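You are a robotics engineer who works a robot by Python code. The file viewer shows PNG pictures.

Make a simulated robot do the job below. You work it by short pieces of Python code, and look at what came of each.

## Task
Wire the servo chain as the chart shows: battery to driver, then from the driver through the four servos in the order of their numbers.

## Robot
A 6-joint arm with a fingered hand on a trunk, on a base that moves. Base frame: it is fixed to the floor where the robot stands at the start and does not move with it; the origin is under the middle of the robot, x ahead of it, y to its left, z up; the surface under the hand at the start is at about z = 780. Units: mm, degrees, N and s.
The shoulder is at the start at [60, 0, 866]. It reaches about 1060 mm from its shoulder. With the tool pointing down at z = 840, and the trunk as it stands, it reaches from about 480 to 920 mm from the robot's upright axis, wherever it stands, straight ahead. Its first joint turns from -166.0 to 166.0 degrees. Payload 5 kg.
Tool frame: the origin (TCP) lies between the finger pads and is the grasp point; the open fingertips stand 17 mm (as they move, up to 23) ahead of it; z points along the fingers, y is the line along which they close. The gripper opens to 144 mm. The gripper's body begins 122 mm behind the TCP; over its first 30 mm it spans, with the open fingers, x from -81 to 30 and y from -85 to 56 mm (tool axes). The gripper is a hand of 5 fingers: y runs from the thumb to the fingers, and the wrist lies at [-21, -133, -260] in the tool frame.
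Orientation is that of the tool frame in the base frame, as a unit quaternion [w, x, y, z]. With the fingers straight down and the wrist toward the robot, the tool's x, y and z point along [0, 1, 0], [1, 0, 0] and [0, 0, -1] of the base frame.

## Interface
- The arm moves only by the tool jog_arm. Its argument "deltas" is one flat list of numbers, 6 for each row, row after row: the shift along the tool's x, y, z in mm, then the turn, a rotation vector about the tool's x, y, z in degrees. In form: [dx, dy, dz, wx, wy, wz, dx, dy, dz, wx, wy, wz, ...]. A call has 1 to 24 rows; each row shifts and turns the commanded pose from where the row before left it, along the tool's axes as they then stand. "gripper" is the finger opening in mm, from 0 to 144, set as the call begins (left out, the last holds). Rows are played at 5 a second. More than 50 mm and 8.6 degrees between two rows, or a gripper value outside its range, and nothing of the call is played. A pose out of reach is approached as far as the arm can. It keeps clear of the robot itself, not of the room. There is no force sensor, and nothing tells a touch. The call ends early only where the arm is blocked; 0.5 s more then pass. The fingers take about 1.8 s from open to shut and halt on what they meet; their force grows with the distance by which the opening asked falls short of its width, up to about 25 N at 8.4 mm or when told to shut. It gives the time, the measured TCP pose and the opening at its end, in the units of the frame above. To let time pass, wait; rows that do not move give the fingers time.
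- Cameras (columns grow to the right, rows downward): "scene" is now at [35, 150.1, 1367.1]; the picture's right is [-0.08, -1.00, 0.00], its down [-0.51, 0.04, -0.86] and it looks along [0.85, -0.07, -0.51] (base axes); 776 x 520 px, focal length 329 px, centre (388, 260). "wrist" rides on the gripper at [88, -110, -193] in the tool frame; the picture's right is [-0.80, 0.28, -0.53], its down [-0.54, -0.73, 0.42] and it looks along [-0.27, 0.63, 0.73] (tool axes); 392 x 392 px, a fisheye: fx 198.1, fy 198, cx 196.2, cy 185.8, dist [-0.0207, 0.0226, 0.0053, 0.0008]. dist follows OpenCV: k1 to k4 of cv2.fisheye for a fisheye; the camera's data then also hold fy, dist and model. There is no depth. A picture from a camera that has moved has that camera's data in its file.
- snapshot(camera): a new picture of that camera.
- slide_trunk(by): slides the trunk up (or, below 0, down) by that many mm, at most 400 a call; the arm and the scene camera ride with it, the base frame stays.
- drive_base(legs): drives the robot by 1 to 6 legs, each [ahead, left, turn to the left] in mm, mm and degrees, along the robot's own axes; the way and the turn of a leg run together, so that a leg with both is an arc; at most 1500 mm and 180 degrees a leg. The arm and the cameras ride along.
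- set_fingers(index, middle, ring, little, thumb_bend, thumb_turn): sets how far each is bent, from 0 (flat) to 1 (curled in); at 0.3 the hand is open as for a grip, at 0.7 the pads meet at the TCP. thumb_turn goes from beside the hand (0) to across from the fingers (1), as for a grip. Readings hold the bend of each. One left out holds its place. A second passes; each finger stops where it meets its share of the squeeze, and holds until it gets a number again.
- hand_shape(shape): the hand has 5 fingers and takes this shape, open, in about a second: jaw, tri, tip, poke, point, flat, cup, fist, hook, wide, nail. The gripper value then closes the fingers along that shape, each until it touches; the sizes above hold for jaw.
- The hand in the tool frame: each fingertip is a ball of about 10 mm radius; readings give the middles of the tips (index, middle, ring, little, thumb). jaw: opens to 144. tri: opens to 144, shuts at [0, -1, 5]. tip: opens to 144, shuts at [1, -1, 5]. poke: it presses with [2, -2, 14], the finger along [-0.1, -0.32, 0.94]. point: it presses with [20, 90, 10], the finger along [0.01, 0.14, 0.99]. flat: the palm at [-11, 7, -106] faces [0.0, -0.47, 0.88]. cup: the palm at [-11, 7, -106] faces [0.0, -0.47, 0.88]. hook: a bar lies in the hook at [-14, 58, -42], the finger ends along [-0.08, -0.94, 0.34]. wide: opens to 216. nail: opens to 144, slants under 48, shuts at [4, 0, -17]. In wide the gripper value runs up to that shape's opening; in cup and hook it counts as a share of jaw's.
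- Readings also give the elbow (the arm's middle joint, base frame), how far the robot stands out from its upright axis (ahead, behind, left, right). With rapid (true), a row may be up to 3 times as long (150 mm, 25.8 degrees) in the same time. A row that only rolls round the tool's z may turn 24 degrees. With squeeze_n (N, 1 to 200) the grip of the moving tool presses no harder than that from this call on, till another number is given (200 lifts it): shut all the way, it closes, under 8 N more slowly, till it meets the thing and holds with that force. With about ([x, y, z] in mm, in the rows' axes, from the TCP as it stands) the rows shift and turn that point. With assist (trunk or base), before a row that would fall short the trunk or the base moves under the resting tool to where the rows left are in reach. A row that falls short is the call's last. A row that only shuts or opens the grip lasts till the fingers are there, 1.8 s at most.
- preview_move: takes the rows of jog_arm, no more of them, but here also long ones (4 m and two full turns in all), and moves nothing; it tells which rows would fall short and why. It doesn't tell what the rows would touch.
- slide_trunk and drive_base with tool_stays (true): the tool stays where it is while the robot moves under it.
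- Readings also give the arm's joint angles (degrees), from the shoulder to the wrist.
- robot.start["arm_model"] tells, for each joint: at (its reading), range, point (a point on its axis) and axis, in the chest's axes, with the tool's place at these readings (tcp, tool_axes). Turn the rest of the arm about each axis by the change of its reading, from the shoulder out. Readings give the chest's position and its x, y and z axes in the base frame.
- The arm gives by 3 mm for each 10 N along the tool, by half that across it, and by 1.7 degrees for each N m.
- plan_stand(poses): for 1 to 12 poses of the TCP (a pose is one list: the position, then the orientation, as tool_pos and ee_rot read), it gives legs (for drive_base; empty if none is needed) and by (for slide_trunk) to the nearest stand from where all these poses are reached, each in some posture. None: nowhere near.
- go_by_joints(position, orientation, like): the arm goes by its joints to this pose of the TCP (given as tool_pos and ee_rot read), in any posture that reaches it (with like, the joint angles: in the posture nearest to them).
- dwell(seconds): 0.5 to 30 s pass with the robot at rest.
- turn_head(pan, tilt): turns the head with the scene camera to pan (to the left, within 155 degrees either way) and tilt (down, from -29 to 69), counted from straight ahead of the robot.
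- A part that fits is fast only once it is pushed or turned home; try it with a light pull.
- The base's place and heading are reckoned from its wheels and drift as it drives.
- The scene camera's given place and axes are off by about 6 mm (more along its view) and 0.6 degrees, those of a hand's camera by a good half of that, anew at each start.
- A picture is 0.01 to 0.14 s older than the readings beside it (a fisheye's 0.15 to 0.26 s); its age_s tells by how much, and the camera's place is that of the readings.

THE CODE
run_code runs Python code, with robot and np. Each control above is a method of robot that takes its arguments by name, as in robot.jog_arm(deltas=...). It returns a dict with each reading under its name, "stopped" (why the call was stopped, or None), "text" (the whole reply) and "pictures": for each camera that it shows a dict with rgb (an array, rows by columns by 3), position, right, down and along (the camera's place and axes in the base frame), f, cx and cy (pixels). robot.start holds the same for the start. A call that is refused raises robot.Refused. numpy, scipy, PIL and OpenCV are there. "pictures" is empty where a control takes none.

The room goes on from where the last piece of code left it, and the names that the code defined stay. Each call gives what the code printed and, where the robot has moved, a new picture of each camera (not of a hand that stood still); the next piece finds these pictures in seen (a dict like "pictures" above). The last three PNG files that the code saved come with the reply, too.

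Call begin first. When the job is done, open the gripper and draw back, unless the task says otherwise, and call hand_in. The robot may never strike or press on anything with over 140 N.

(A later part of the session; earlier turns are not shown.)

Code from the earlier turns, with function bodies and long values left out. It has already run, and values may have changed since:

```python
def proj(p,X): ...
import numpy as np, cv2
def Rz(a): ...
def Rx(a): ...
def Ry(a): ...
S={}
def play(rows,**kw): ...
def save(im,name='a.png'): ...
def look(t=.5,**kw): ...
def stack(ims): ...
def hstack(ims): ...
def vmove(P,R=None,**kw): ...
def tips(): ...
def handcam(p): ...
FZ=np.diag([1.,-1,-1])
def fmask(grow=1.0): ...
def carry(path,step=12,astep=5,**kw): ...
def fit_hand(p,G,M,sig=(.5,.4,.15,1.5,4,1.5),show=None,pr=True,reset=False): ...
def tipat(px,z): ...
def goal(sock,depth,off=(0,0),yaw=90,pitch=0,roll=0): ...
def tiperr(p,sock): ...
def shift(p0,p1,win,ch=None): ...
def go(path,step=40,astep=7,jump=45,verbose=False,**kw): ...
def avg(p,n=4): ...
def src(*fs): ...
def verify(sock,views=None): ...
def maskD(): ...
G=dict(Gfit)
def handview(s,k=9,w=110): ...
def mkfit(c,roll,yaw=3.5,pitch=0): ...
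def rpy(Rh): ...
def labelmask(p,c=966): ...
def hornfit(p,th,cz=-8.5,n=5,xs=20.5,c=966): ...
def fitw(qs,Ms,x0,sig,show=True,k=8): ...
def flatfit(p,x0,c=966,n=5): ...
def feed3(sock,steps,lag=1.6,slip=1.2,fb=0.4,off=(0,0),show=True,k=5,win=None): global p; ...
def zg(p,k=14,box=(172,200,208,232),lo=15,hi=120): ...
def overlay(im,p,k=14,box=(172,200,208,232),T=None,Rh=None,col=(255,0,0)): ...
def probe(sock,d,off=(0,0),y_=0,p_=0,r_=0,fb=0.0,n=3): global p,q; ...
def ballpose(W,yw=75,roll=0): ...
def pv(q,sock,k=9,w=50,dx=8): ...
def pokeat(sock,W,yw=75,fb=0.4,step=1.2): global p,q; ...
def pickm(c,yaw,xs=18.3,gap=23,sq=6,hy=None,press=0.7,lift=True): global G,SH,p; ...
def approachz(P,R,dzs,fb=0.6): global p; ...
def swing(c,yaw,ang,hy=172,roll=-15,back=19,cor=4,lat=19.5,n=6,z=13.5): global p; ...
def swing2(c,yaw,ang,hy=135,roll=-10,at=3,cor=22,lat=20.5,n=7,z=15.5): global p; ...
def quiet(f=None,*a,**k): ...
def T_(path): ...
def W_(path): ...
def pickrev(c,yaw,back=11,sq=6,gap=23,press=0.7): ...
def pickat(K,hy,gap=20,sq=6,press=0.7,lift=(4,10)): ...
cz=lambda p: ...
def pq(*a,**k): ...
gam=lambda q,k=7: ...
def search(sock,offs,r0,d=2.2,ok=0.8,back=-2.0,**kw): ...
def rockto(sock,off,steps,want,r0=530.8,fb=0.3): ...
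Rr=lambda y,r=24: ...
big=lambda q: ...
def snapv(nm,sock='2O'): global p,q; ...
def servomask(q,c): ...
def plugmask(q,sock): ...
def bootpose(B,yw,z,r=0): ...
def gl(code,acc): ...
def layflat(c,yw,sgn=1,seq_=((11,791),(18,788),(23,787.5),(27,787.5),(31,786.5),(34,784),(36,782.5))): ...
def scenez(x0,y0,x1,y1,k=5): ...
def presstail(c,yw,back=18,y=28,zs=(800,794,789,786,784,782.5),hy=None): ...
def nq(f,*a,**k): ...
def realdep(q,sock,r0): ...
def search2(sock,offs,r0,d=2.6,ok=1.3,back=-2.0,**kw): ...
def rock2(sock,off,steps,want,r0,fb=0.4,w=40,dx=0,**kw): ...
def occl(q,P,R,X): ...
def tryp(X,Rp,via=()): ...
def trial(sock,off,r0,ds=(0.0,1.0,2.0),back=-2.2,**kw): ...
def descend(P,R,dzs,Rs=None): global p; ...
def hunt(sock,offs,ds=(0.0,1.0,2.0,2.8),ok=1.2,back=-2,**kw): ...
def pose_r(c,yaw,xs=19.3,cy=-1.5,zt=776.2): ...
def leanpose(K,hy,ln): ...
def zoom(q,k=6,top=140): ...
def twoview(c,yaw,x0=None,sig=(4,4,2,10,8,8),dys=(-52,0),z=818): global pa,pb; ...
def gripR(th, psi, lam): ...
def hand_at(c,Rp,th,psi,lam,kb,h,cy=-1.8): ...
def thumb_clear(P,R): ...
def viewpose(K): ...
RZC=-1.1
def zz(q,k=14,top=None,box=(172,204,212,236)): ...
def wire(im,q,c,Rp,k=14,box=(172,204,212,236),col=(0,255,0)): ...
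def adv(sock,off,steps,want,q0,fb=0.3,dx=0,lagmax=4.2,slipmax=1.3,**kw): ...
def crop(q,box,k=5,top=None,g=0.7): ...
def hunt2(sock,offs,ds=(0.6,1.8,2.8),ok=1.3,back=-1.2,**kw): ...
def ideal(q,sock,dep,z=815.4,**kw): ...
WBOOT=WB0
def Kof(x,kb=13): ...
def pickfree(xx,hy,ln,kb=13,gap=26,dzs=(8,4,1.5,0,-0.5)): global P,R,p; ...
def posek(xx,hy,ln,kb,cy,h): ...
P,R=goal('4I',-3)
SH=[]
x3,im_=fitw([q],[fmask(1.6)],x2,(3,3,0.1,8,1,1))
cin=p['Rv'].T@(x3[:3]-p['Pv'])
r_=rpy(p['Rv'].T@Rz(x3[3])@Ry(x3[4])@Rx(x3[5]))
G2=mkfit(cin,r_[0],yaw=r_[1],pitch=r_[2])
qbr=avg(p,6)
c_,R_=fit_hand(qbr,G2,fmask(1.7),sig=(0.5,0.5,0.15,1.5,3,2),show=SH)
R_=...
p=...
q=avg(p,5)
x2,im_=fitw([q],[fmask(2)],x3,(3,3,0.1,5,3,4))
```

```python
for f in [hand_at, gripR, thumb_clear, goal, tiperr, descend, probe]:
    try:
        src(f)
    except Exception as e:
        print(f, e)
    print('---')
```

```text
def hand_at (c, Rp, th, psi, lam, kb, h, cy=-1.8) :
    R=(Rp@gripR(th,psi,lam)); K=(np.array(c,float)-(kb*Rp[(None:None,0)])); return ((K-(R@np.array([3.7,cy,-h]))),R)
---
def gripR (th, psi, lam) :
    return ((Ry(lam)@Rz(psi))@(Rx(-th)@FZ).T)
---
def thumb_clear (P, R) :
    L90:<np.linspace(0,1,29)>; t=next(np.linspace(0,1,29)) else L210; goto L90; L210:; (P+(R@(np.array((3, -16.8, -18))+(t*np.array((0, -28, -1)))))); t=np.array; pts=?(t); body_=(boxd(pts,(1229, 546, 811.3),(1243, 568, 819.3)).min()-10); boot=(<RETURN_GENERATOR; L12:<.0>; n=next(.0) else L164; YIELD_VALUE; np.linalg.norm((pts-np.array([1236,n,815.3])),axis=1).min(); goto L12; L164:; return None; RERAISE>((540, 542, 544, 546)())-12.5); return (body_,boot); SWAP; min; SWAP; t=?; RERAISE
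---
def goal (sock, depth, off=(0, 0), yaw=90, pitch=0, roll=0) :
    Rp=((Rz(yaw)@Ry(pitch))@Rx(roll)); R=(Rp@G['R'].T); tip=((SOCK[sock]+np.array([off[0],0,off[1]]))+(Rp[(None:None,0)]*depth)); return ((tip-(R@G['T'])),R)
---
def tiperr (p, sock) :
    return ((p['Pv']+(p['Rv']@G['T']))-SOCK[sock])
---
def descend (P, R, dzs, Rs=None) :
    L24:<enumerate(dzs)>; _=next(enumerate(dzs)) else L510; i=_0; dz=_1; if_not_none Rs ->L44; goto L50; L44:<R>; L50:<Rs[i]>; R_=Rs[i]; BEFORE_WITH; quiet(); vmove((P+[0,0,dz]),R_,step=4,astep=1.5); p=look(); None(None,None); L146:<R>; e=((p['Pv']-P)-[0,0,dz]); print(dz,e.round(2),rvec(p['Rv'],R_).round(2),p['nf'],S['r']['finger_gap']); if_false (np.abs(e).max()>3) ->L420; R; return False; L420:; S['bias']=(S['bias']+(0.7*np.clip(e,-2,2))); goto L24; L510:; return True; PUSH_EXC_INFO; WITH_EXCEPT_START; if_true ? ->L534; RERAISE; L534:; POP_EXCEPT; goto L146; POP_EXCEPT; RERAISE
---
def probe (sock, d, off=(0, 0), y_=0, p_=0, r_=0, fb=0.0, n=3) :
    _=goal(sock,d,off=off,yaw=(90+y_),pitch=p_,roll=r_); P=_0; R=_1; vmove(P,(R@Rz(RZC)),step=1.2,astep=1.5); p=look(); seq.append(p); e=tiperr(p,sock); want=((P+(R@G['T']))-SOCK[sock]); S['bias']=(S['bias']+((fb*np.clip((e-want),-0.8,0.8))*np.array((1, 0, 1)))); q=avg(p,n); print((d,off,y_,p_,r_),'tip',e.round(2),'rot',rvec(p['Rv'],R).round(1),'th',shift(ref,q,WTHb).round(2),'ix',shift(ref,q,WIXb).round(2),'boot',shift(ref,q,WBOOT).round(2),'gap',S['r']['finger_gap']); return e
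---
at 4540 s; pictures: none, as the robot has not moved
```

```python
for f in [adv, hunt, carry, go, vmove, look, pv, zoom, zz, shift, verify, pokeat]:
    try:
        src(f)
    except Exception as e:
        print(f, e)
    print('---')
```

```text
def adv (sock, off, steps, want, q0, fb=0.3, dx=0, lagmax=4.2, slipmax=1.3, **kw) :
    ims=[]; L10:<steps>; _=next(steps) else L510; d=_0; r_=_1; BEFORE_WITH; quiet(); e=probe(*(sock,d),**{('off', 'r_', 'fb', 'n'):off,r_,fb,1}+*kw); None(None,None); L90:; q=avg(seq[-1],5); b_=shift(q0,q,WBOOT); dep=(e[1]-(1.15*(b_@[0.88,0.47]))); print((d,r_),'tip',e.round(1),'rear',b_.round(1),'cab',shift(q0,q,WCAB).round(1),('real %.2f'%dep),tips()); ims.append(pv(q,sock,dx=dx,w=36,k=8)); if_true (dep>want) ->L506; if_true ((d-dep)>lagmax) ->L506; if_true (np.hypot(*b_,**)>slipmax) ->L506; goto L10; L506:; goto L514; L510:; L514:; L588:<range(0,len(ims),5)>; i=next(range(0,len(ims),5)) else L632; goto L588; L632:<hstack(ims[i:(i+5)])>; hstack(ims[i:(i+5)]); i=stack; ?(save(i),'a.png'); return (dep,q); PUSH_EXC_INFO; WITH_EXCEPT_START; if_true ? ->L686; RERAISE; L686:; POP_EXCEPT; goto L90; POP_EXCEPT; RERAISE; SWAP; SWAP; i=?; RERAISE
---
def hunt (sock, offs, ds=(0.0, 1.0, 2.0, 2.8), ok=1.2, back=-2, **kw) :
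    L6:<offs>; off=next(offs) else L840; BEFORE_WITH; quiet(); probe(*(sock,back),**{('off', 'n'):S.get('off',(0, 0)),1}+*S.get('kw',{})); S['off']=off; S['kw']=kw; L204:<range(3)>; i=next(range(3)) else L374; e0=probe(*(sock,(back+0.5)),**{('off', 'fb', 'n'):off,0.7,1}+*kw); if_true i ->L266; goto L204; L266:; if_true (abs((e0[0]-off[0]))<0.4) ->L318; goto L204; L318:; if_true (abs((e0[2]-off[1]))<0.4) ->L370; goto L204; L370:; goto L378; L374:; L378:; None(None,None); L394:; q0=avg(seq[-1],5); out=[]; L440:<ds>; d=next(ds) else L698; BEFORE_WITH; quiet(); e=probe(*(sock,d),**{('off', 'n', 'fb'):off,1,0.3}+*kw); None(None,None); L516:; q=avg(seq[-1],5); b_=shift(q0,q,WBOOT); dep=(e[1]-(1.15*(b_@[0.88,0.47]))); out.append(('[%.1f %.1f %.1f r%.2f]'%e+*dep)); if_true ((e[1]-dep)>1.3) ->L694; goto L440; L694:; goto L702; L698:; L702:; print(off,kw,' '.join(out),'b',b_.round(1),S['r']['finger_gap']); if_true (dep>ok) ->L830; goto L6; L830:; SWAP; (off,q0); return ?; L840:; return (None,q0); PUSH_EXC_INFO; WITH_EXCEPT_START; if_true ? ->L870; RERAISE; L870:; POP_EXCEPT; goto L394; POP_EXCEPT; RERAISE; PUSH_EXC_INFO; WITH_EXCEPT_START; if_true ? ->L904; RERAISE; L904:; POP_EXCEPT; goto L516; POP_EXCEPT; RERAISE
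---
def carry (path, step=12, astep=5, **kw) :
    L28:<path>; _=next(path) else L118; P=_0; R=_1; goto L28; L118:; ((np.array(P,float)-S['bias']),R); R=check; P=R; if_true ?(P,False) ->L174; print('refused'); return False; L174:; L178:<path>; _=next(path) else L340; P=_0; R=_1; vmove(*(P,R),**{('step', 'astep'):step,astep}+*kw); if_false held(S.get('th',6)) ->L292; goto L178; L292:; print('LOST',S['r']['finger_gap']); return False; L340:; return True; SWAP; SWAP; R=?; P=?; RERAISE
---
def go (path, step=40, astep=7, jump=45, verbose=False, **kw) :
    if_true check(path,verbose,jump=jump) ->L78; print('REFUSED'); check(path,True,jump=jump); return False; L78:; L82:<path>; _=next(path) else L124; P=_0; R=_1; move(*(P,R),**{('step', 'astep'):step,astep}+*kw); goto L82; L124:; return True
---
def vmove (P, R=None, **kw) :
    return move(*((np.array(P,float)-S['bias']),R),**kw)
---
def look (t=0.5, **kw) :
    return locate(*(rest('wrist',t)),**kw)
---
def pv (q, sock, k=9, w=50, dx=8) :
    s_=SOCK[sock]; im=rect(q,((s_[0]+dx),545,(s_[2]+3)),(w,44),k,ay=(0, -1, 0),gamma=0.55); L106:<range(525,568,5)>; n=next(range(525,568,5)) else L290; y=int(((567-n)*k)); cv2.line(im,(0,y),(14,y),(255, 255, 0),1); cv2.putText(im,str(n),(15,(y+4)),0,0.35,(255, 255, 0),1); goto L106; L290:; y=int((21*k)); cv2.line(im,(40,y),((w*k),y),(0, 255, 0),1); return im
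---
def zoom (q, k=6, top=140) :
    im=q['rgb'][(185:275,155:245)].astype(float); im=(255*((im/top).clip(0,1)**0.7)).astype(np.uint8); return cv2.resize(im,None,fx=k,fy=k,interpolation=cv2.INTER_CUBIC)
---
def zz (q, k=14, top=None, box=(172, 204, 212, 236)) :
    _=box; x0=_0; y0=_1; x1=_2; y1=_3; im=q['rgb'][(y0:y1,x0:x1)].astype(float); if_true top ->L132; top; L132:<np.percentile(im,98)>; top=np.percentile(im,98); im=(255*((im/top).clip(0,1)**0.8)).astype(np.uint8); im=cv2.resize(im,None,fx=k,fy=k,interpolation=cv2.INTER_CUBIC); L348:<range((x0+3),x1,5)>; X=next(range((x0+3),x1,5)) else L478; L386:<range((y0+1),y1,5)>; Y=next(range((y0+1),y1,5)) else L470; cv2.circle(im,(((X-x0)*k),((Y-y0)*k)),1,(255, 0, 0),-1); goto L386; L470:; goto L348; L478:; return im
---
def shift (p0, p1, win, ch=None) :
    _=win; x0=_0; y0=_1; x1=_2; y1=_3; if_true ch ->L34; ch; L34:<<return np.log((gray(p)+15))>>; f=<return np.log((gray(p)+15))>; a=gaussian_filter(f(p0),0.7); b=gaussian_filter(f(p1),0.7).astype(np.float32); _=np.gradient(a); gy=_0; gx=_1; _=np.mgrid[(y0:y1,x0:x1)]; Y=_0; X=_1; sl=np.s_[(y0:y1,x0:x1)]; A_=np.stack([a[sl].ravel(),np.ones(X.size),gx[sl].ravel(),gy[sl].ravel(),(X-X.mean()).ravel(),(Y-Y.mean()).ravel()],1); d=np.zeros(2); L702:<range(15)>; i=next(range(15)) else L1114; y=cv2.remap(b,(X+d[0]).astype(np.float32),(Y+d[1]).astype(np.float32),cv2.INTER_CUBIC).ravel(); co=np.linalg.lstsq(A_,y,rcond=None)[0]; d=(d+=np.clip((-co[2:4]/max(co[0],0.3)),-0.5,0.5)); goto L702; L1114:; return d
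---
def verify (sock, views=None) :
    u=SOCK[sock][0]; ps=[]; if_true views ->L104; views; L104:; L106:; _=next([(((u+62),600,885),135),(((u+46),600,885),150),(((u+110),590,885),115)]) else L288; P=_0; yaw=_1; if_true go([((np.array(P)-S['bias']),yawR(yaw))],step=25) ->L232; goto L106; L232:; ps.append(st('v')); goto L106; L288:; x=fit_sock(ps,sock,x0=(7, 0, 0, 0),masks=([fmask(2)]*len(ps))); sockview(ps,sock,k=8); return (x,ps)
---
def pokeat (sock, W, yw=75, fb=0.4, step=1.2) :
    _=ballpose(W,yw); P=_0; R=_1; vmove(P,R,step=step); p=look(); e=(p['Pv']-P); S['bias']=(S['bias']+((fb*np.clip(e,-0.8,0.8))*np.array((1, 0, 1)))); f=np.array(S['r']['fingertips'][0]); q=avg(p,3); print(np.round(W,1),'err',e.round(2),'ball',(p['Pv']+(p['Rv']@(f+(1.3, -0.5, -0.5)))).round(1),f); return e
---
at 4540 s; pictures: none, as the robot has not moved
```

```python
print(x2, P, R)
c=np.array(x2[:3]); Rp=Rz(x2[3])@Ry(x2[4])
for (th,lam,kb,h,cy) in [(7.5,3,15.5,6.8,-1.3),(9,3,15.5,7.2,-1.3),(7.5,0,15.5,6.8,-1.3)]:
    P1,R1=hand_at(c,Rp,th,1,lam,kb,h,cy)
    print(P1.round(1), R1.round(2).tolist())
    # nail tips
    for y in (12,-14): print('   ',(P1+R1@np.array([3.7,y,-4.5])).round(1))
    print('  ',W_([(P1+[0,0,16]-S['bias'],R1),(P1-S['bias'],R1)]))
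p=look(); q=avg(p,4); print(p['Pv'],p['nf'])
save(hstack([zoom(q,k=6,top=160), cv2.resize(q['rgb'],(540,540))]),'a.png')
```

```text
[982.24486882 728.30220167 783.38943753 140.73883763  20.39327634
   0.27312754] [995.58088681 719.9392867  781.16048786] [[-0.72748157  0.63876782  0.25049199]
 [ 0.60396684  0.76939956 -0.20796246]
 [-0.32556815  0.         -0.94551858]]
[998.5 715.6 783.9] [[-0.72, 0.66, 0.22], [0.57, 0.74, -0.35], [-0.4, -0.13, -0.91]]
    [1002.7  728.2  785. ]
    [985.7 708.8 788.3]
   (True, 0.0, {})
[998.5 715.3 783.5] [[-0.72, 0.66, 0.21], [0.57, 0.74, -0.37], [-0.4, -0.15, -0.91]]
    [1002.8  727.9  784.3]
    [985.7 708.8 788.3]
   (True, 0.0, {})
[998.3 715.8 783.6] [[-0.74, 0.65, 0.19], [0.58, 0.75, -0.32], [-0.35, -0.13, -0.93]]
    [1002.6  728.3  784.9]
    [985.7 708.9 788.3]
   (True, 0.0, {})
[995.42501715 719.24407973 798.11799653] 2
at 4541 s; pictures: scene, wrist, a.png
```

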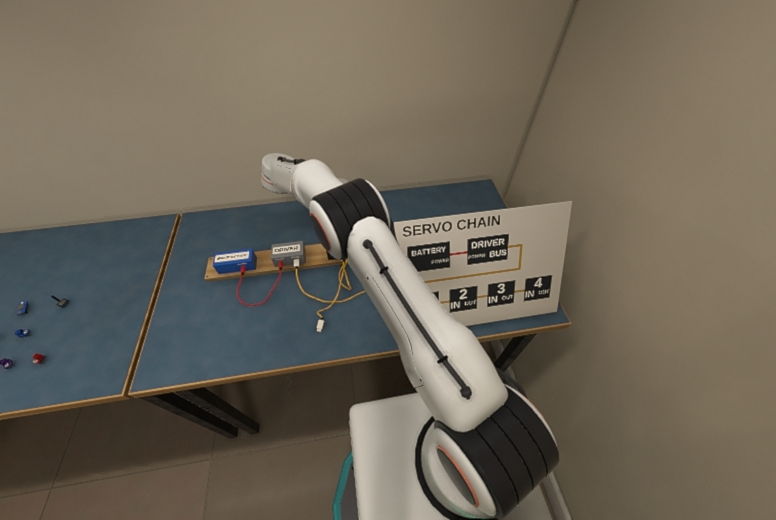

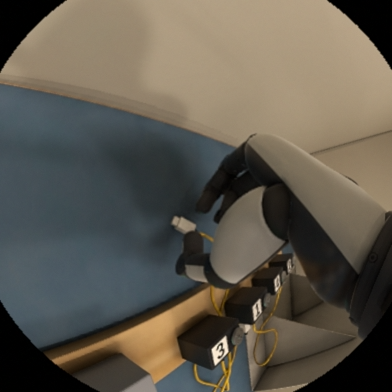

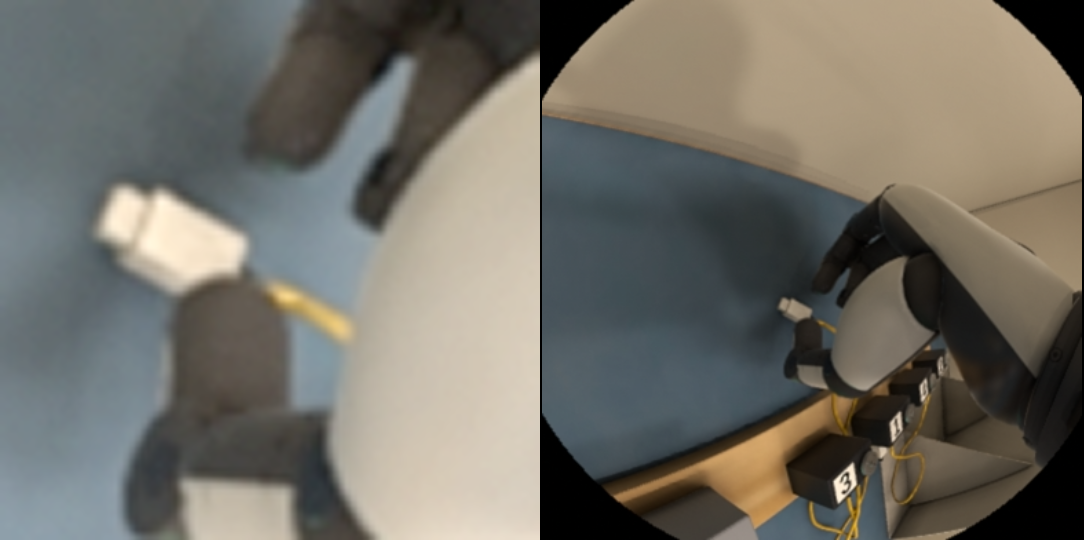

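```python
c=np.array(x2[:3]); Rp=Rz(x2[3])@Ry(x2[4])
P1,R1=hand_at(c,Rp,7.5,1,3,15.5,6.8,-1.3)
ok=descend(P1,R1@Rz(RZC),(16,14,10,6,3))
p=look(); q=avg(p,4)
x3,im_=fitw([q],[fmask(2)],x2,(3,3,0.1,3,0.5,0.5)); print(np.round(x3,2))
print('in hand',(p['Rv'].T@(x3[:3]-p['Pv'])).round(1), 'K',(p['Rv'].T@(Kof(x3,15.5)-p['Pv'])).round(1))
save(hstack([zoom(q,k=6,top=160)]),'a.png'); save(stack(im_),'f.png')
```

```text
16 [-0.27 -0.15  1.  ] [ 0.03  0.14 -1.31] 3 25.3
14 [-0.66  0.1  -0.07] [ 0.01  0.17 -1.33] 3 25.3
10 [ 0.94  0.44 -0.47] [ 0.01  0.17 -1.32] 2 25.3
6 [-0.21 -0.54  0.22] [-0.03  0.09 -1.32] 2 25.3
3 [-0.52 -0.39  0.17] [ 0.    0.06 -1.28] 2 25.3
[982.2  728.13 783.41 140.58  20.24   0.72] cost 118.5 622
[982.2  728.13 783.41 140.58  20.24   0.72]
in hand [20.3 -0.4 -4.7] K [ 4.8 -0.5 -3.8]
at 4548 s; pictures: scene, wrist, a.png, f.png
```

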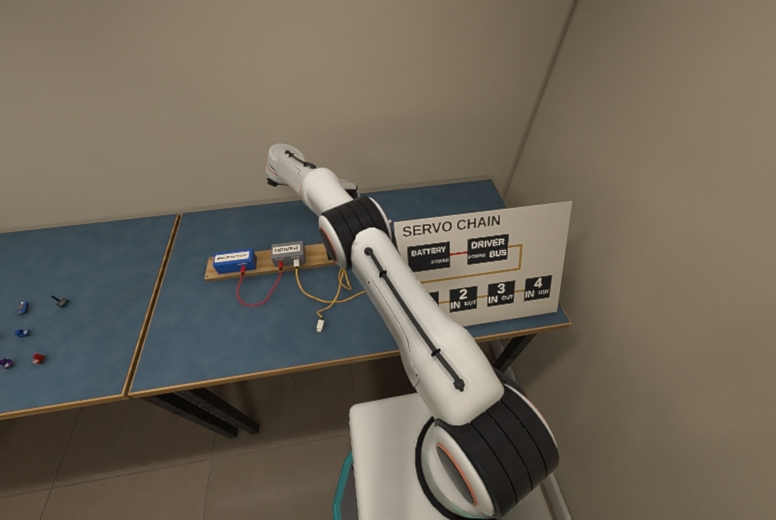

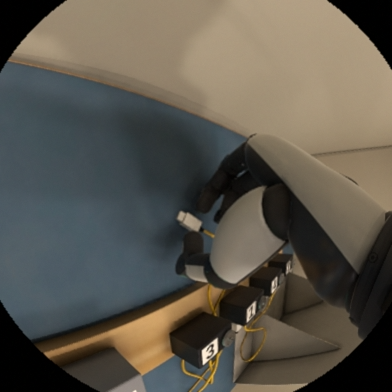

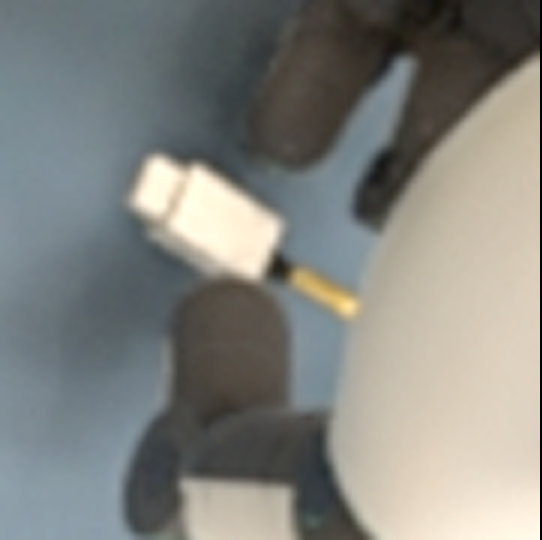

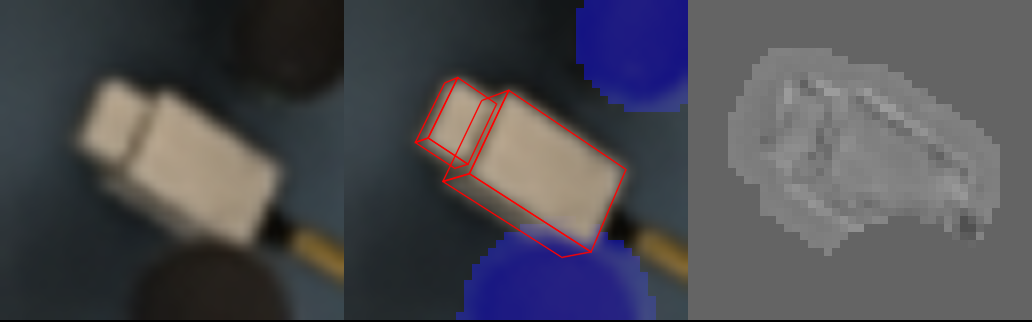

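```python
x2=x3; c=np.array(x2[:3]); Rp=Rz(x2[3])@Ry(x2[4])
P1,R1=hand_at(c,Rp,7.5,1,3,15.5,6.8,-1.3)
ok=descend(P1,R1@Rz(RZC),(1.5,0.3,0))
p=look(); q0=avg(p,4)
print('K',(p['Rv'].T@(Kof(x2,15.5)-p['Pv'])).round(1))
ims=[zoom(q0,k=5,top=160)]
with quiet(): play([[0]*6],gripper=17,squeeze_n=6)
p=look(); ims.append(zoom(avg(p,3),k=5,top=160)); print(S['r']['finger_gap'],tips())
with quiet(): play([[0]*6]*3,gripper=0,squeeze_n=6)
p=look(); ims.append(zoom(avg(p,3),k=5,top=160)); print(S['r']['finger_gap'],tips())
save(hstack(ims),'a.png')
```

```text
1.5 [ 0.82 -0.01 -0.02] [-0.12 -0.02 -1.13] 2 25.3
0.3 [ 0.36 -0.53 -0.25] [-0.07 -0.07 -1.15] 2 25.3
0 [-0.02  0.9   0.09] [-0.11 -0.06 -1.14] 2 25.3
K [ 3.2 -2.  -6.4]
16.6 ([3.6, 19.0, -15.0], [3.0, -20.7, -18.3], 16.6)
7.8 ([4.5, 13.1, -15.8], [2.9, -16.9, -17.7], 7.8)
at 4555 s; pictures: scene, wrist, a.png
```

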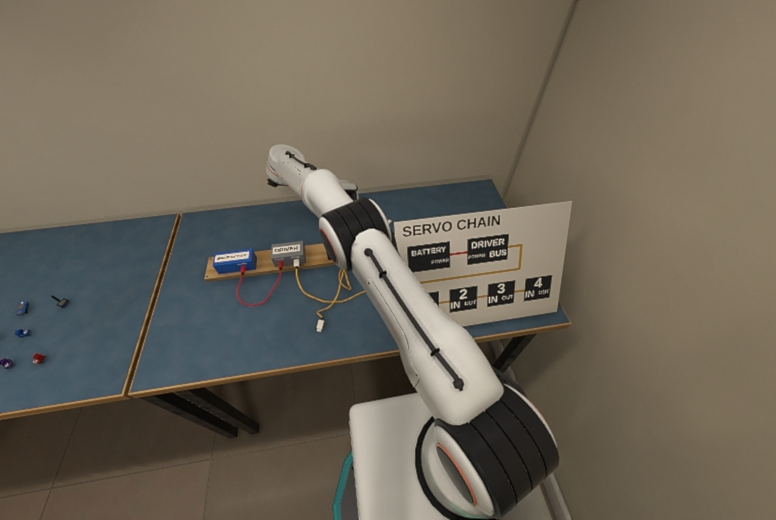

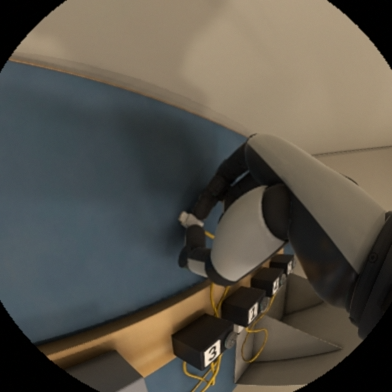

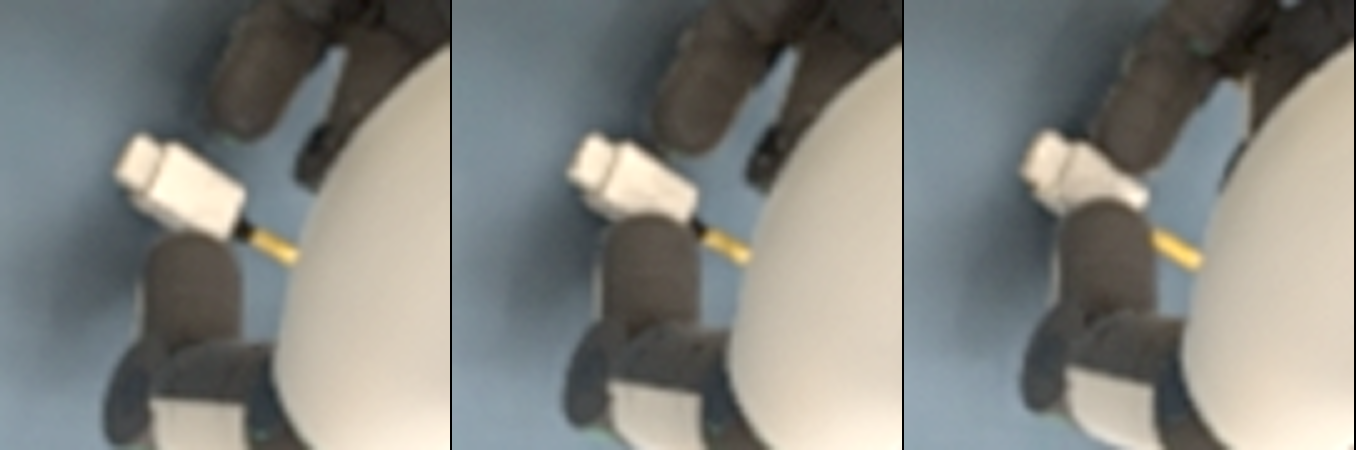

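```python
ims=[]
with quiet(): play([[0]*6]*3,gripper=0,squeeze_n=10)
p=look(); qa=avg(p,5); ims.append(zz(qa,k=12)); print(S['r']['finger_gap'],tips())
with quiet():
    vmove(P1+[0,0,8],R1,step=3); vmove(P1+[0,0,30],R1,step=6)
p=look(); qb=avg(p,6); ims.append(zz(qb,k=12)); print(S['r']['finger_gap'],tips())
Gf=mkfit((18.9,-1.9,-7.3),7.5,yaw=1,pitch=-3)
sh=[]
for i in range(3): c_,R_=fit_hand(qb,Gf,Gf['M'],sig=(1,1,0.6,4,5,4),show=sh if i==2 else None)
print(c_.round(2), rpy(R_).round(1))
save(hstack(ims+sh),'a.png')
```

```text
6.9 ([4.3, 14.5, -14.7], [3.3, -16.1, -17.4], 6.9)
6.4 ([4.3, 14.5, -14.7], [3.3, -16.1, -17.4], 6.4)
  hand [ 0.22  0.81 -0.6  -7.3  -5.76 -2.26] tip [25.89 -2.36 -9.33] px [180.74 215.71] [185.38 219.08] rms 6.3 con 67
  hand [ 0.22  0.81 -0.6  -7.3  -5.76 -2.26] tip [25.89 -2.36 -9.33] px [180.74 215.71] [185.38 219.08] rms 6.3 con 67
  hand [ 0.22  0.81 -0.6  -7.3  -5.76 -2.26] tip [25.89 -2.36 -9.33] px [180.74 215.71] [185.38 219.08] rms 6.3 con 67
[18.98 -2.33 -8.24] [14.5 -2.  -8.7]
at 4559 s; pictures: scene, wrist
```

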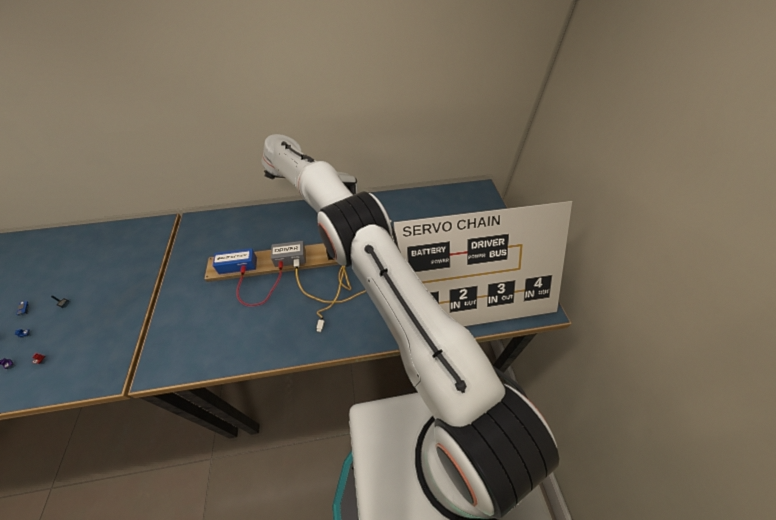

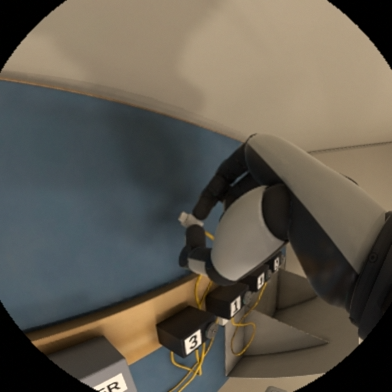

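```python
print([i.shape for i in ims+sh])
save(hstack(ims),'b.png'); save(sh[0],'c.png')
save(zoom(qb,k=8,top=150),'d.png')
```

```text
[(384, 480, 3), (384, 480, 3), (390, 1260, 3)]
at 4559 s; pictures: b.png, c.png, d.png
```

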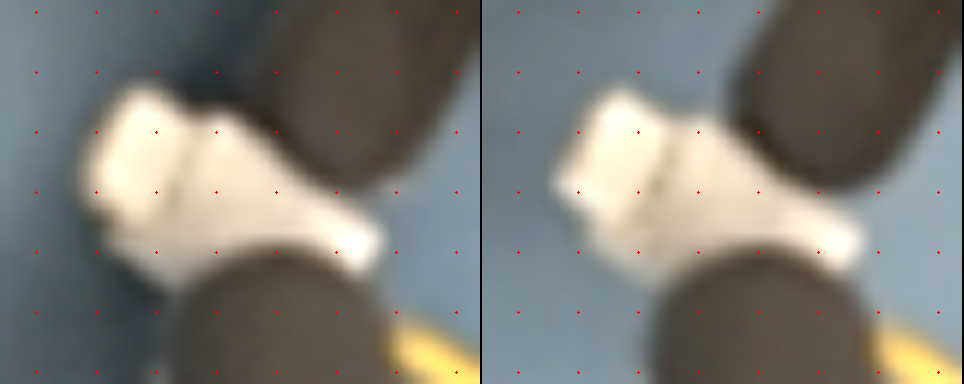

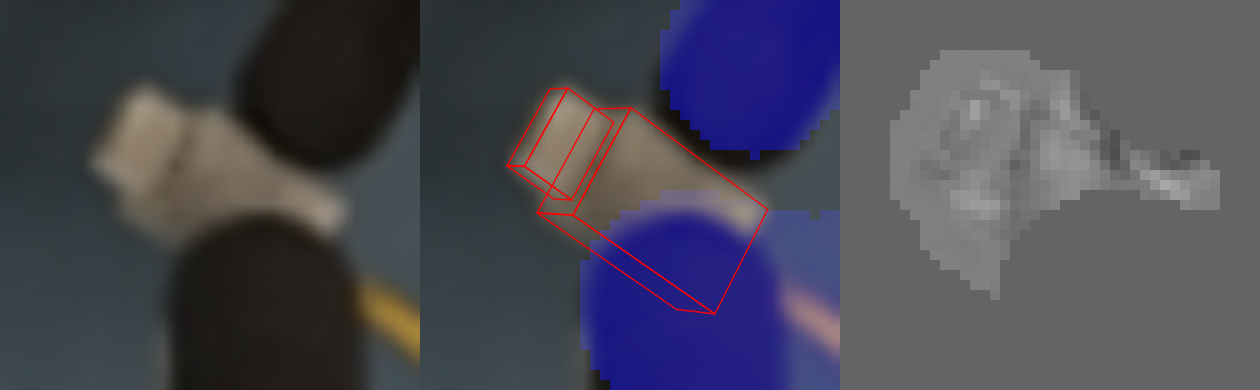

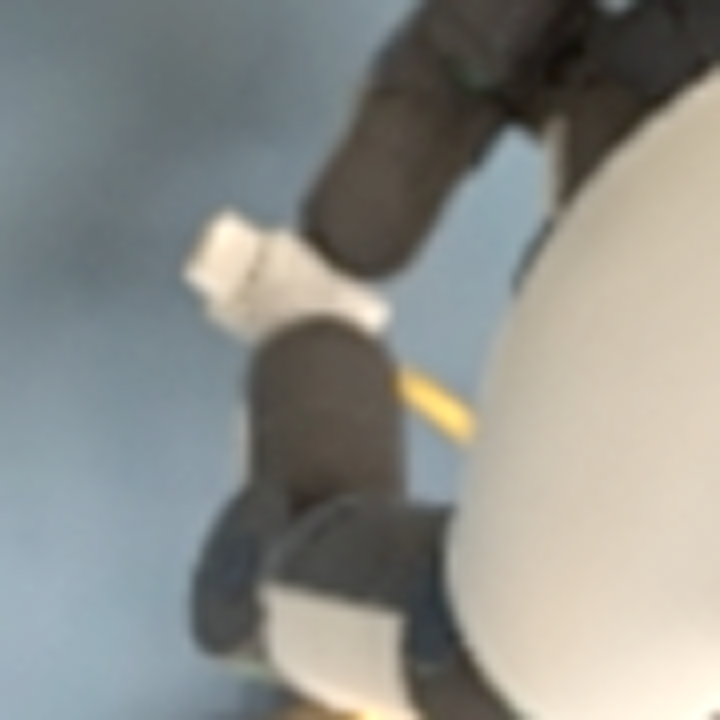

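```python
def meas(n=6,c=(18.9,-1.9,-7.3),roll=10,yaw=0,pitch=-4,sig=(1,1,0.6,4,5,4),show=None):
    p=look(); q=avg(p,n)
    Gf=mkfit(c,roll,yaw=yaw,pitch=pitch)
    for i in range(2): c_,R_=fit_hand(q,Gf,Gf['M'],sig=sig,show=show if i==1 else None,pr=(i==1))
    print('   c',c_.round(2),'rpy',rpy(R_).round(1),'gap',S['r']['finger_gap'],tips(),'Pv',p['Pv'].round(1),p['nf'])
    return q,Gf,c_,R_
Rl=lambda hy,ln: Rz(hy)@Ry(ln)@FZ.T
with quiet(): ok=carry([((1015,700,850),Rl(138,12)),((1040,660,885),Rl(128,5))],step=10,astep=3)
print(ok)
sh=[]; qc,Gf,c_,R_=meas(show=sh)
save(sh[0],'c.png'); save(hstack([zz(qb,k=12),zz(qc,k=12)]),'b.png')
```

```text
True
  hand [ 0.92  1.75  0.6   0.32 -7.02 -3.82] tip [ 26.35  -2.82 -11.07] px [181.   215.36] [185.41 219.01] rms 11.5 con 62
   c [19.5  -3.05 -9.67] rpy [  9.2  -3.7 -11. ] gap 6.4 ([4.3, 14.5, -14.7], [3.3, -16.1, -17.4], 6.4) Pv [1038.7  657.3  886.5] 2
at 4562 s; pictures: scene, wrist, c.png, b.png
```

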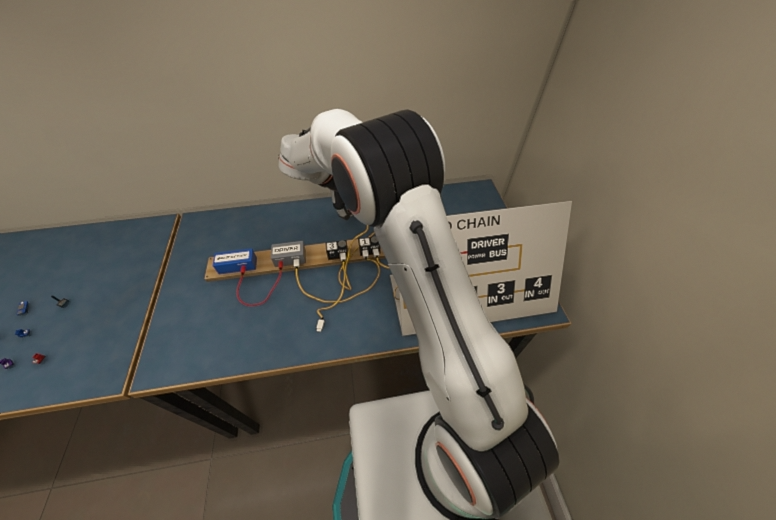

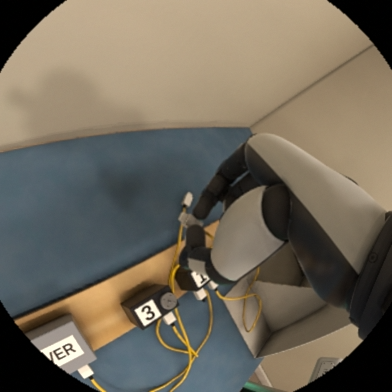

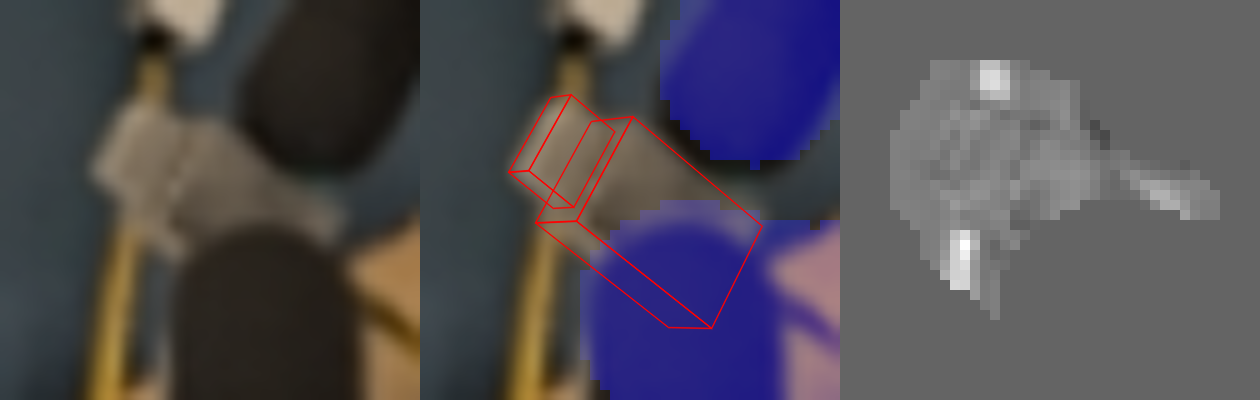

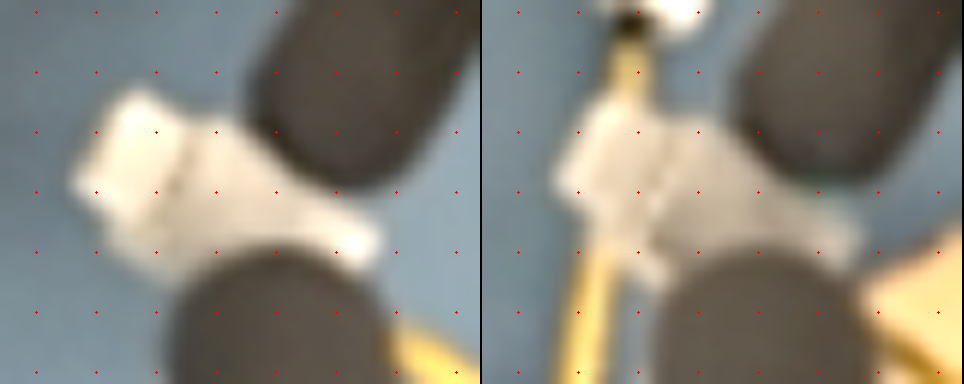

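```python
x4,im_=fitw([qa],[maskD()],x2,(2,2,0.15,4,2,6)); print(np.round(x4,2))
Rp4=Rz(x4[3])@Ry(x4[4])@Rx(x4[5]); c4=qa['Rv'].T@(np.array(x4[:3])-qa['Pv']); Rh=qa['Rv'].T@Rp4
tip4=c4+Rh[:,0]*7
print(c4.round(2),rpy(Rh).round(1),tip4.round(2),proj(handcam(qa),tip4)[0])
for q_ in (qa,qb):
    Gf=mkfit(c4,*rpy(Rh))
    for i in range(2): c_,R_=fit_hand(q_,Gf,Gf['M'],sig=(1,1,0.3,4,3,4),pr=(i==1))
    print(c_.round(2),rpy(R_).round(1))
print(shift(qa,qb,WBOOT), shift(qb,qc,WBOOT))
save(stack(im_),'f.png')
```

```text
[983.02 728.37 783.44 138.52  14.47  -0.48] cost 204.1 406
[983.02 728.37 783.44 138.52  14.47  -0.48]
[17.89 -0.99 -6.85] [ 7.7 -3.  -8.7] [24.8  -0.77 -7.95] [181.43806413 215.42314283]
  hand [ 0.33  0.05  0.11 -0.34 -2.69  1.22] tip [24.95 -1.45 -9.06] px [181.6  215.54] [186.01 219.  ] rms 5.8 con 90
[18.09 -1.47 -7.66] [  8.2  -1.9 -11.4]
  hand [ 0.44  0.04 -0.07 -3.09  0.44  1.47] tip [25.3  -1.32 -7.68] px [180.79 215.67] [185.4  219.06] rms 6.4 con 67
[18.37 -1.38 -6.66] [10.9 -2.  -8.1]
[ 0.09638774 -0.09637071] [0.20423117 2.5       ]
at 4562 s; pictures: f.png
```

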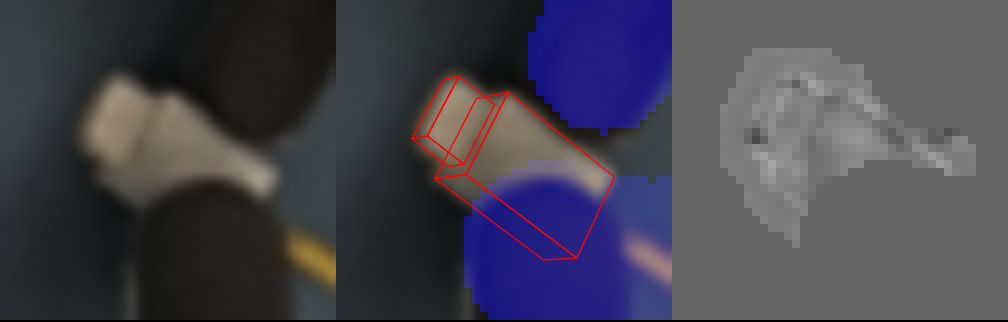

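```python
G['T']=np.array([25.3,-1.35,-7.7]); G['R']=Rx(-9)@FZ@Rz(0)@Ry(-3.5)
for d in (-2,0,3,5,6.9):
    for r_ in (0,2,-2):
        Pg,Rg=goal('2O',d,off=(0,-0.5),roll=r_); print(d,r_,np.round(thumb_clear(Pg,Rg),1),end=' | ')
    print()
Pg,Rg=goal('2O',-14,off=(0,-0.5))
path=[((1100,620,895),Rl(112,4)),((1180,590,895),Rl(98,4)),((1250,565,890),Rl(90,4)),(Pg+[0,12,50],Rg),(Pg+[0,0,25],Rg),(Pg,Rg)]
print(Pg.round(1)); print(W_([(np.array(a,float)-S['bias'],b) for a,b in path]))
for a,b in path: print(np.round(a,0),W_([(np.array(a,float)-S['bias'],b)]))
```

```text
-2 0 [2.  4.7] | -2 2 [2.8 5.7] | -2 -2 [1.2 3.7] | 
0 0 [1.9 4.7] | 0 2 [2.7 5.7] | 0 -2 [1.1 3.7] | 
3 0 [1.9 5.1] | 3 2 [2.7 6.1] | 3 -2 [1.1 4.1] | 
5 0 [1.9 5.6] | 5 2 [2.7 6.6] | 5 -2 [1.1 4.6] | 
6.9 0 [1.9 6.3] | 6.9 2 [2.7 7.2] | 6.9 -2 [1.1 5.4] | 
[1266.1  528.3  809.4]
(True, 0.0, {'board': (16, 'knuckles'), 'chart': (21, 'wrist')})
[1100  620  895] (True, 0.0, {})
[1180  590  895] (True, 0.0, {})
[1250  565  890] (True, 0.0, {})
[1266.  540.  859.] (True, 0.0, {})
[1266.  528.  834.] (True, 0.0, {'chart': (21, 'wrist')})
[1266.  528.  809.] (True, 0.0, {'board': (7, 'knuckles'), 'chart': (23, 'wrist')})
at 4562 s; pictures: none, as the robot has not moved
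```

```python
with quiet(): ok=carry(path[:3],step=10,astep=3)
print(ok)
sh=[]; qd,Gf,c_,R_=meas(show=sh,c=(18.3,-1.3,-7.3),roll=9,yaw=0,pitch=-3.5,sig=(1,1,0.3,4,3,4))
save(hstack([zz(qb,k=12),zz(qd,k=12)]),'b.png'); save(sh[0],'c.png')
```

```text
True
  hand [ 0.89 -0.02  0.21 -2.3  -4.93  2.88] tip [25.94 -2.83 -9.68] px [180.71 215.94] [185.56 218.93] rms 6.7 con 20
   c [19.02 -2.32 -8.73] rpy [11.6  2.6 -8.5] gap 6.4 ([3.8, 13.6, -15.6], [3.3, -16.1, -17.4], 6.4) Pv [1246.4  557.8  890.7] 3
at 4569 s; pictures: scene, wrist, b.png, c.png
```

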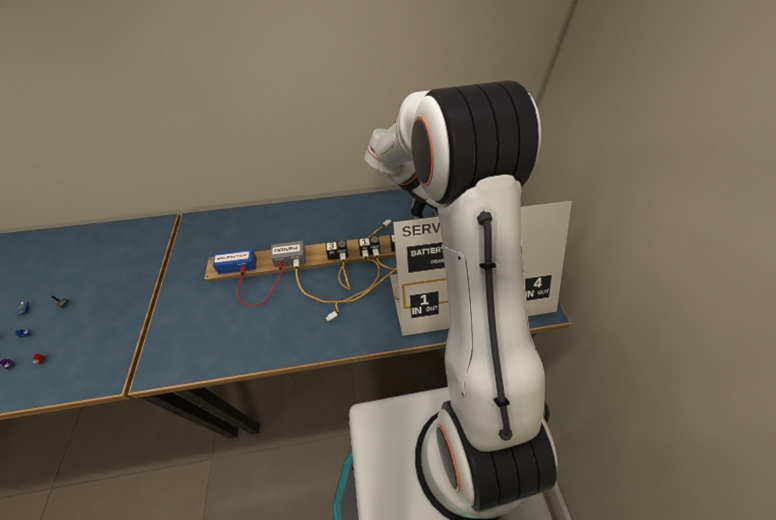

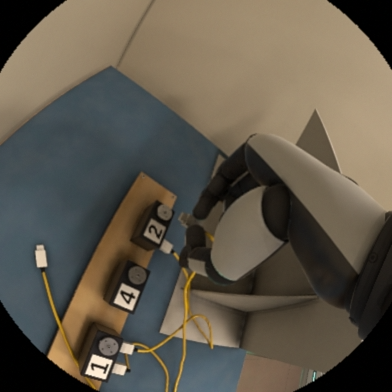

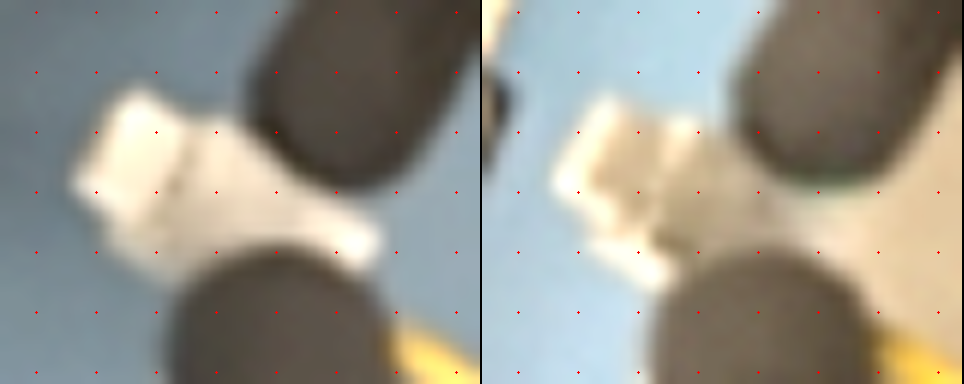

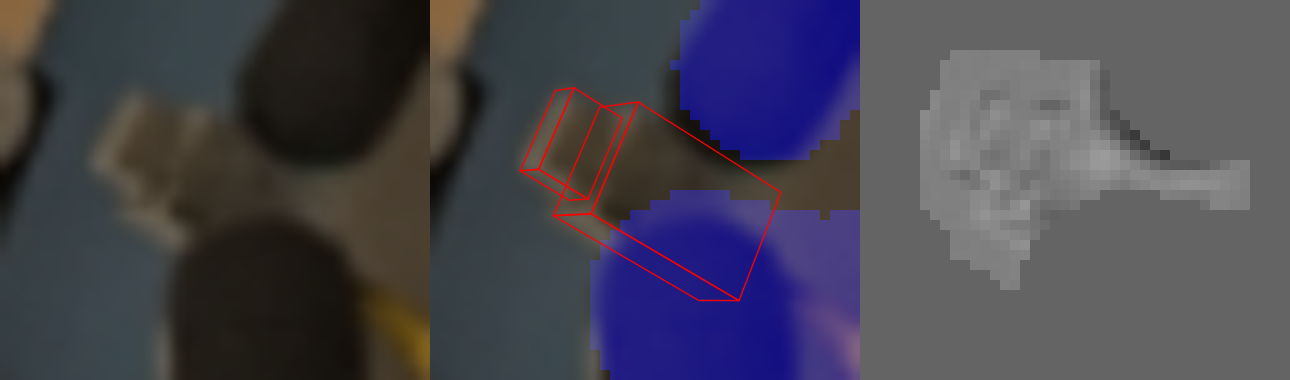

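```python
p=look(); S['bias']=p['Pv']-S['cmd'][0]; print(S['bias'])
with quiet(): ok=carry(path[3:5],step=6,astep=2)
print(ok)
p=look(); S['bias']=p['Pv']-S['cmd'][0]; print(S['bias'],p['nf'])
if ok: ok=descend(Pg,Rg@Rz(RZC),(14,6,2,0))
sh=[]; qe,Gf,c_,R_=meas(show=sh,c=(18.3,-1.3,-7.3),roll=9,yaw=0,pitch=-3.5,sig=(1,1,0.3,4,3,4))
save(hstack([zz(qd,k=12),zz(qe,k=12)]),'b.png'); save(zoom(qe,k=8,top=110),'c.png')
im=qe['rgb'].astype(float); save(cv2.resize((255*(im/170).clip(0,1)**0.7).astype(np.uint8)[140:392,100:352],None,fx=3.5,fy=3.5,interpolation=cv2.INTER_CUBIC),'d.png')
```

```text
[  3.95395949 -13.31786667   6.033927  ]
True
[  2.78410143 -14.07635766   5.56684297] 2
14 [-1.14  0.05  0.57] [-0.14  0.26 -1.51] 2 6.0
6 [0.1  0.17 0.06] [-0.13  0.27 -1.53] 2 6.0
2 [ 0.37 -0.13 -0.62] [-0.14  0.26 -1.49] 2 6.0
0 [ 0.25  0.77 -0.41] [-0.12  0.23 -1.45] 2 6.0
  hand [ 1.02  0.85  0.03 -2.01 -4.23  0.05] tip [26.14 -2.53 -9.3 ] px [180.49 215.72] [185.25 218.97] rms 4.2 con 33
   c [19.21 -2.37 -8.38] rpy [11.  -0.1 -7.7] gap 6.0 ([3.8, 14.1, -14.5], [3.3, -16.1, -17.4], 6.0) Pv [1266.3  529.   809. ] 2
at 4579 s; pictures: scene, wrist, b.png, c.png, d.png
```

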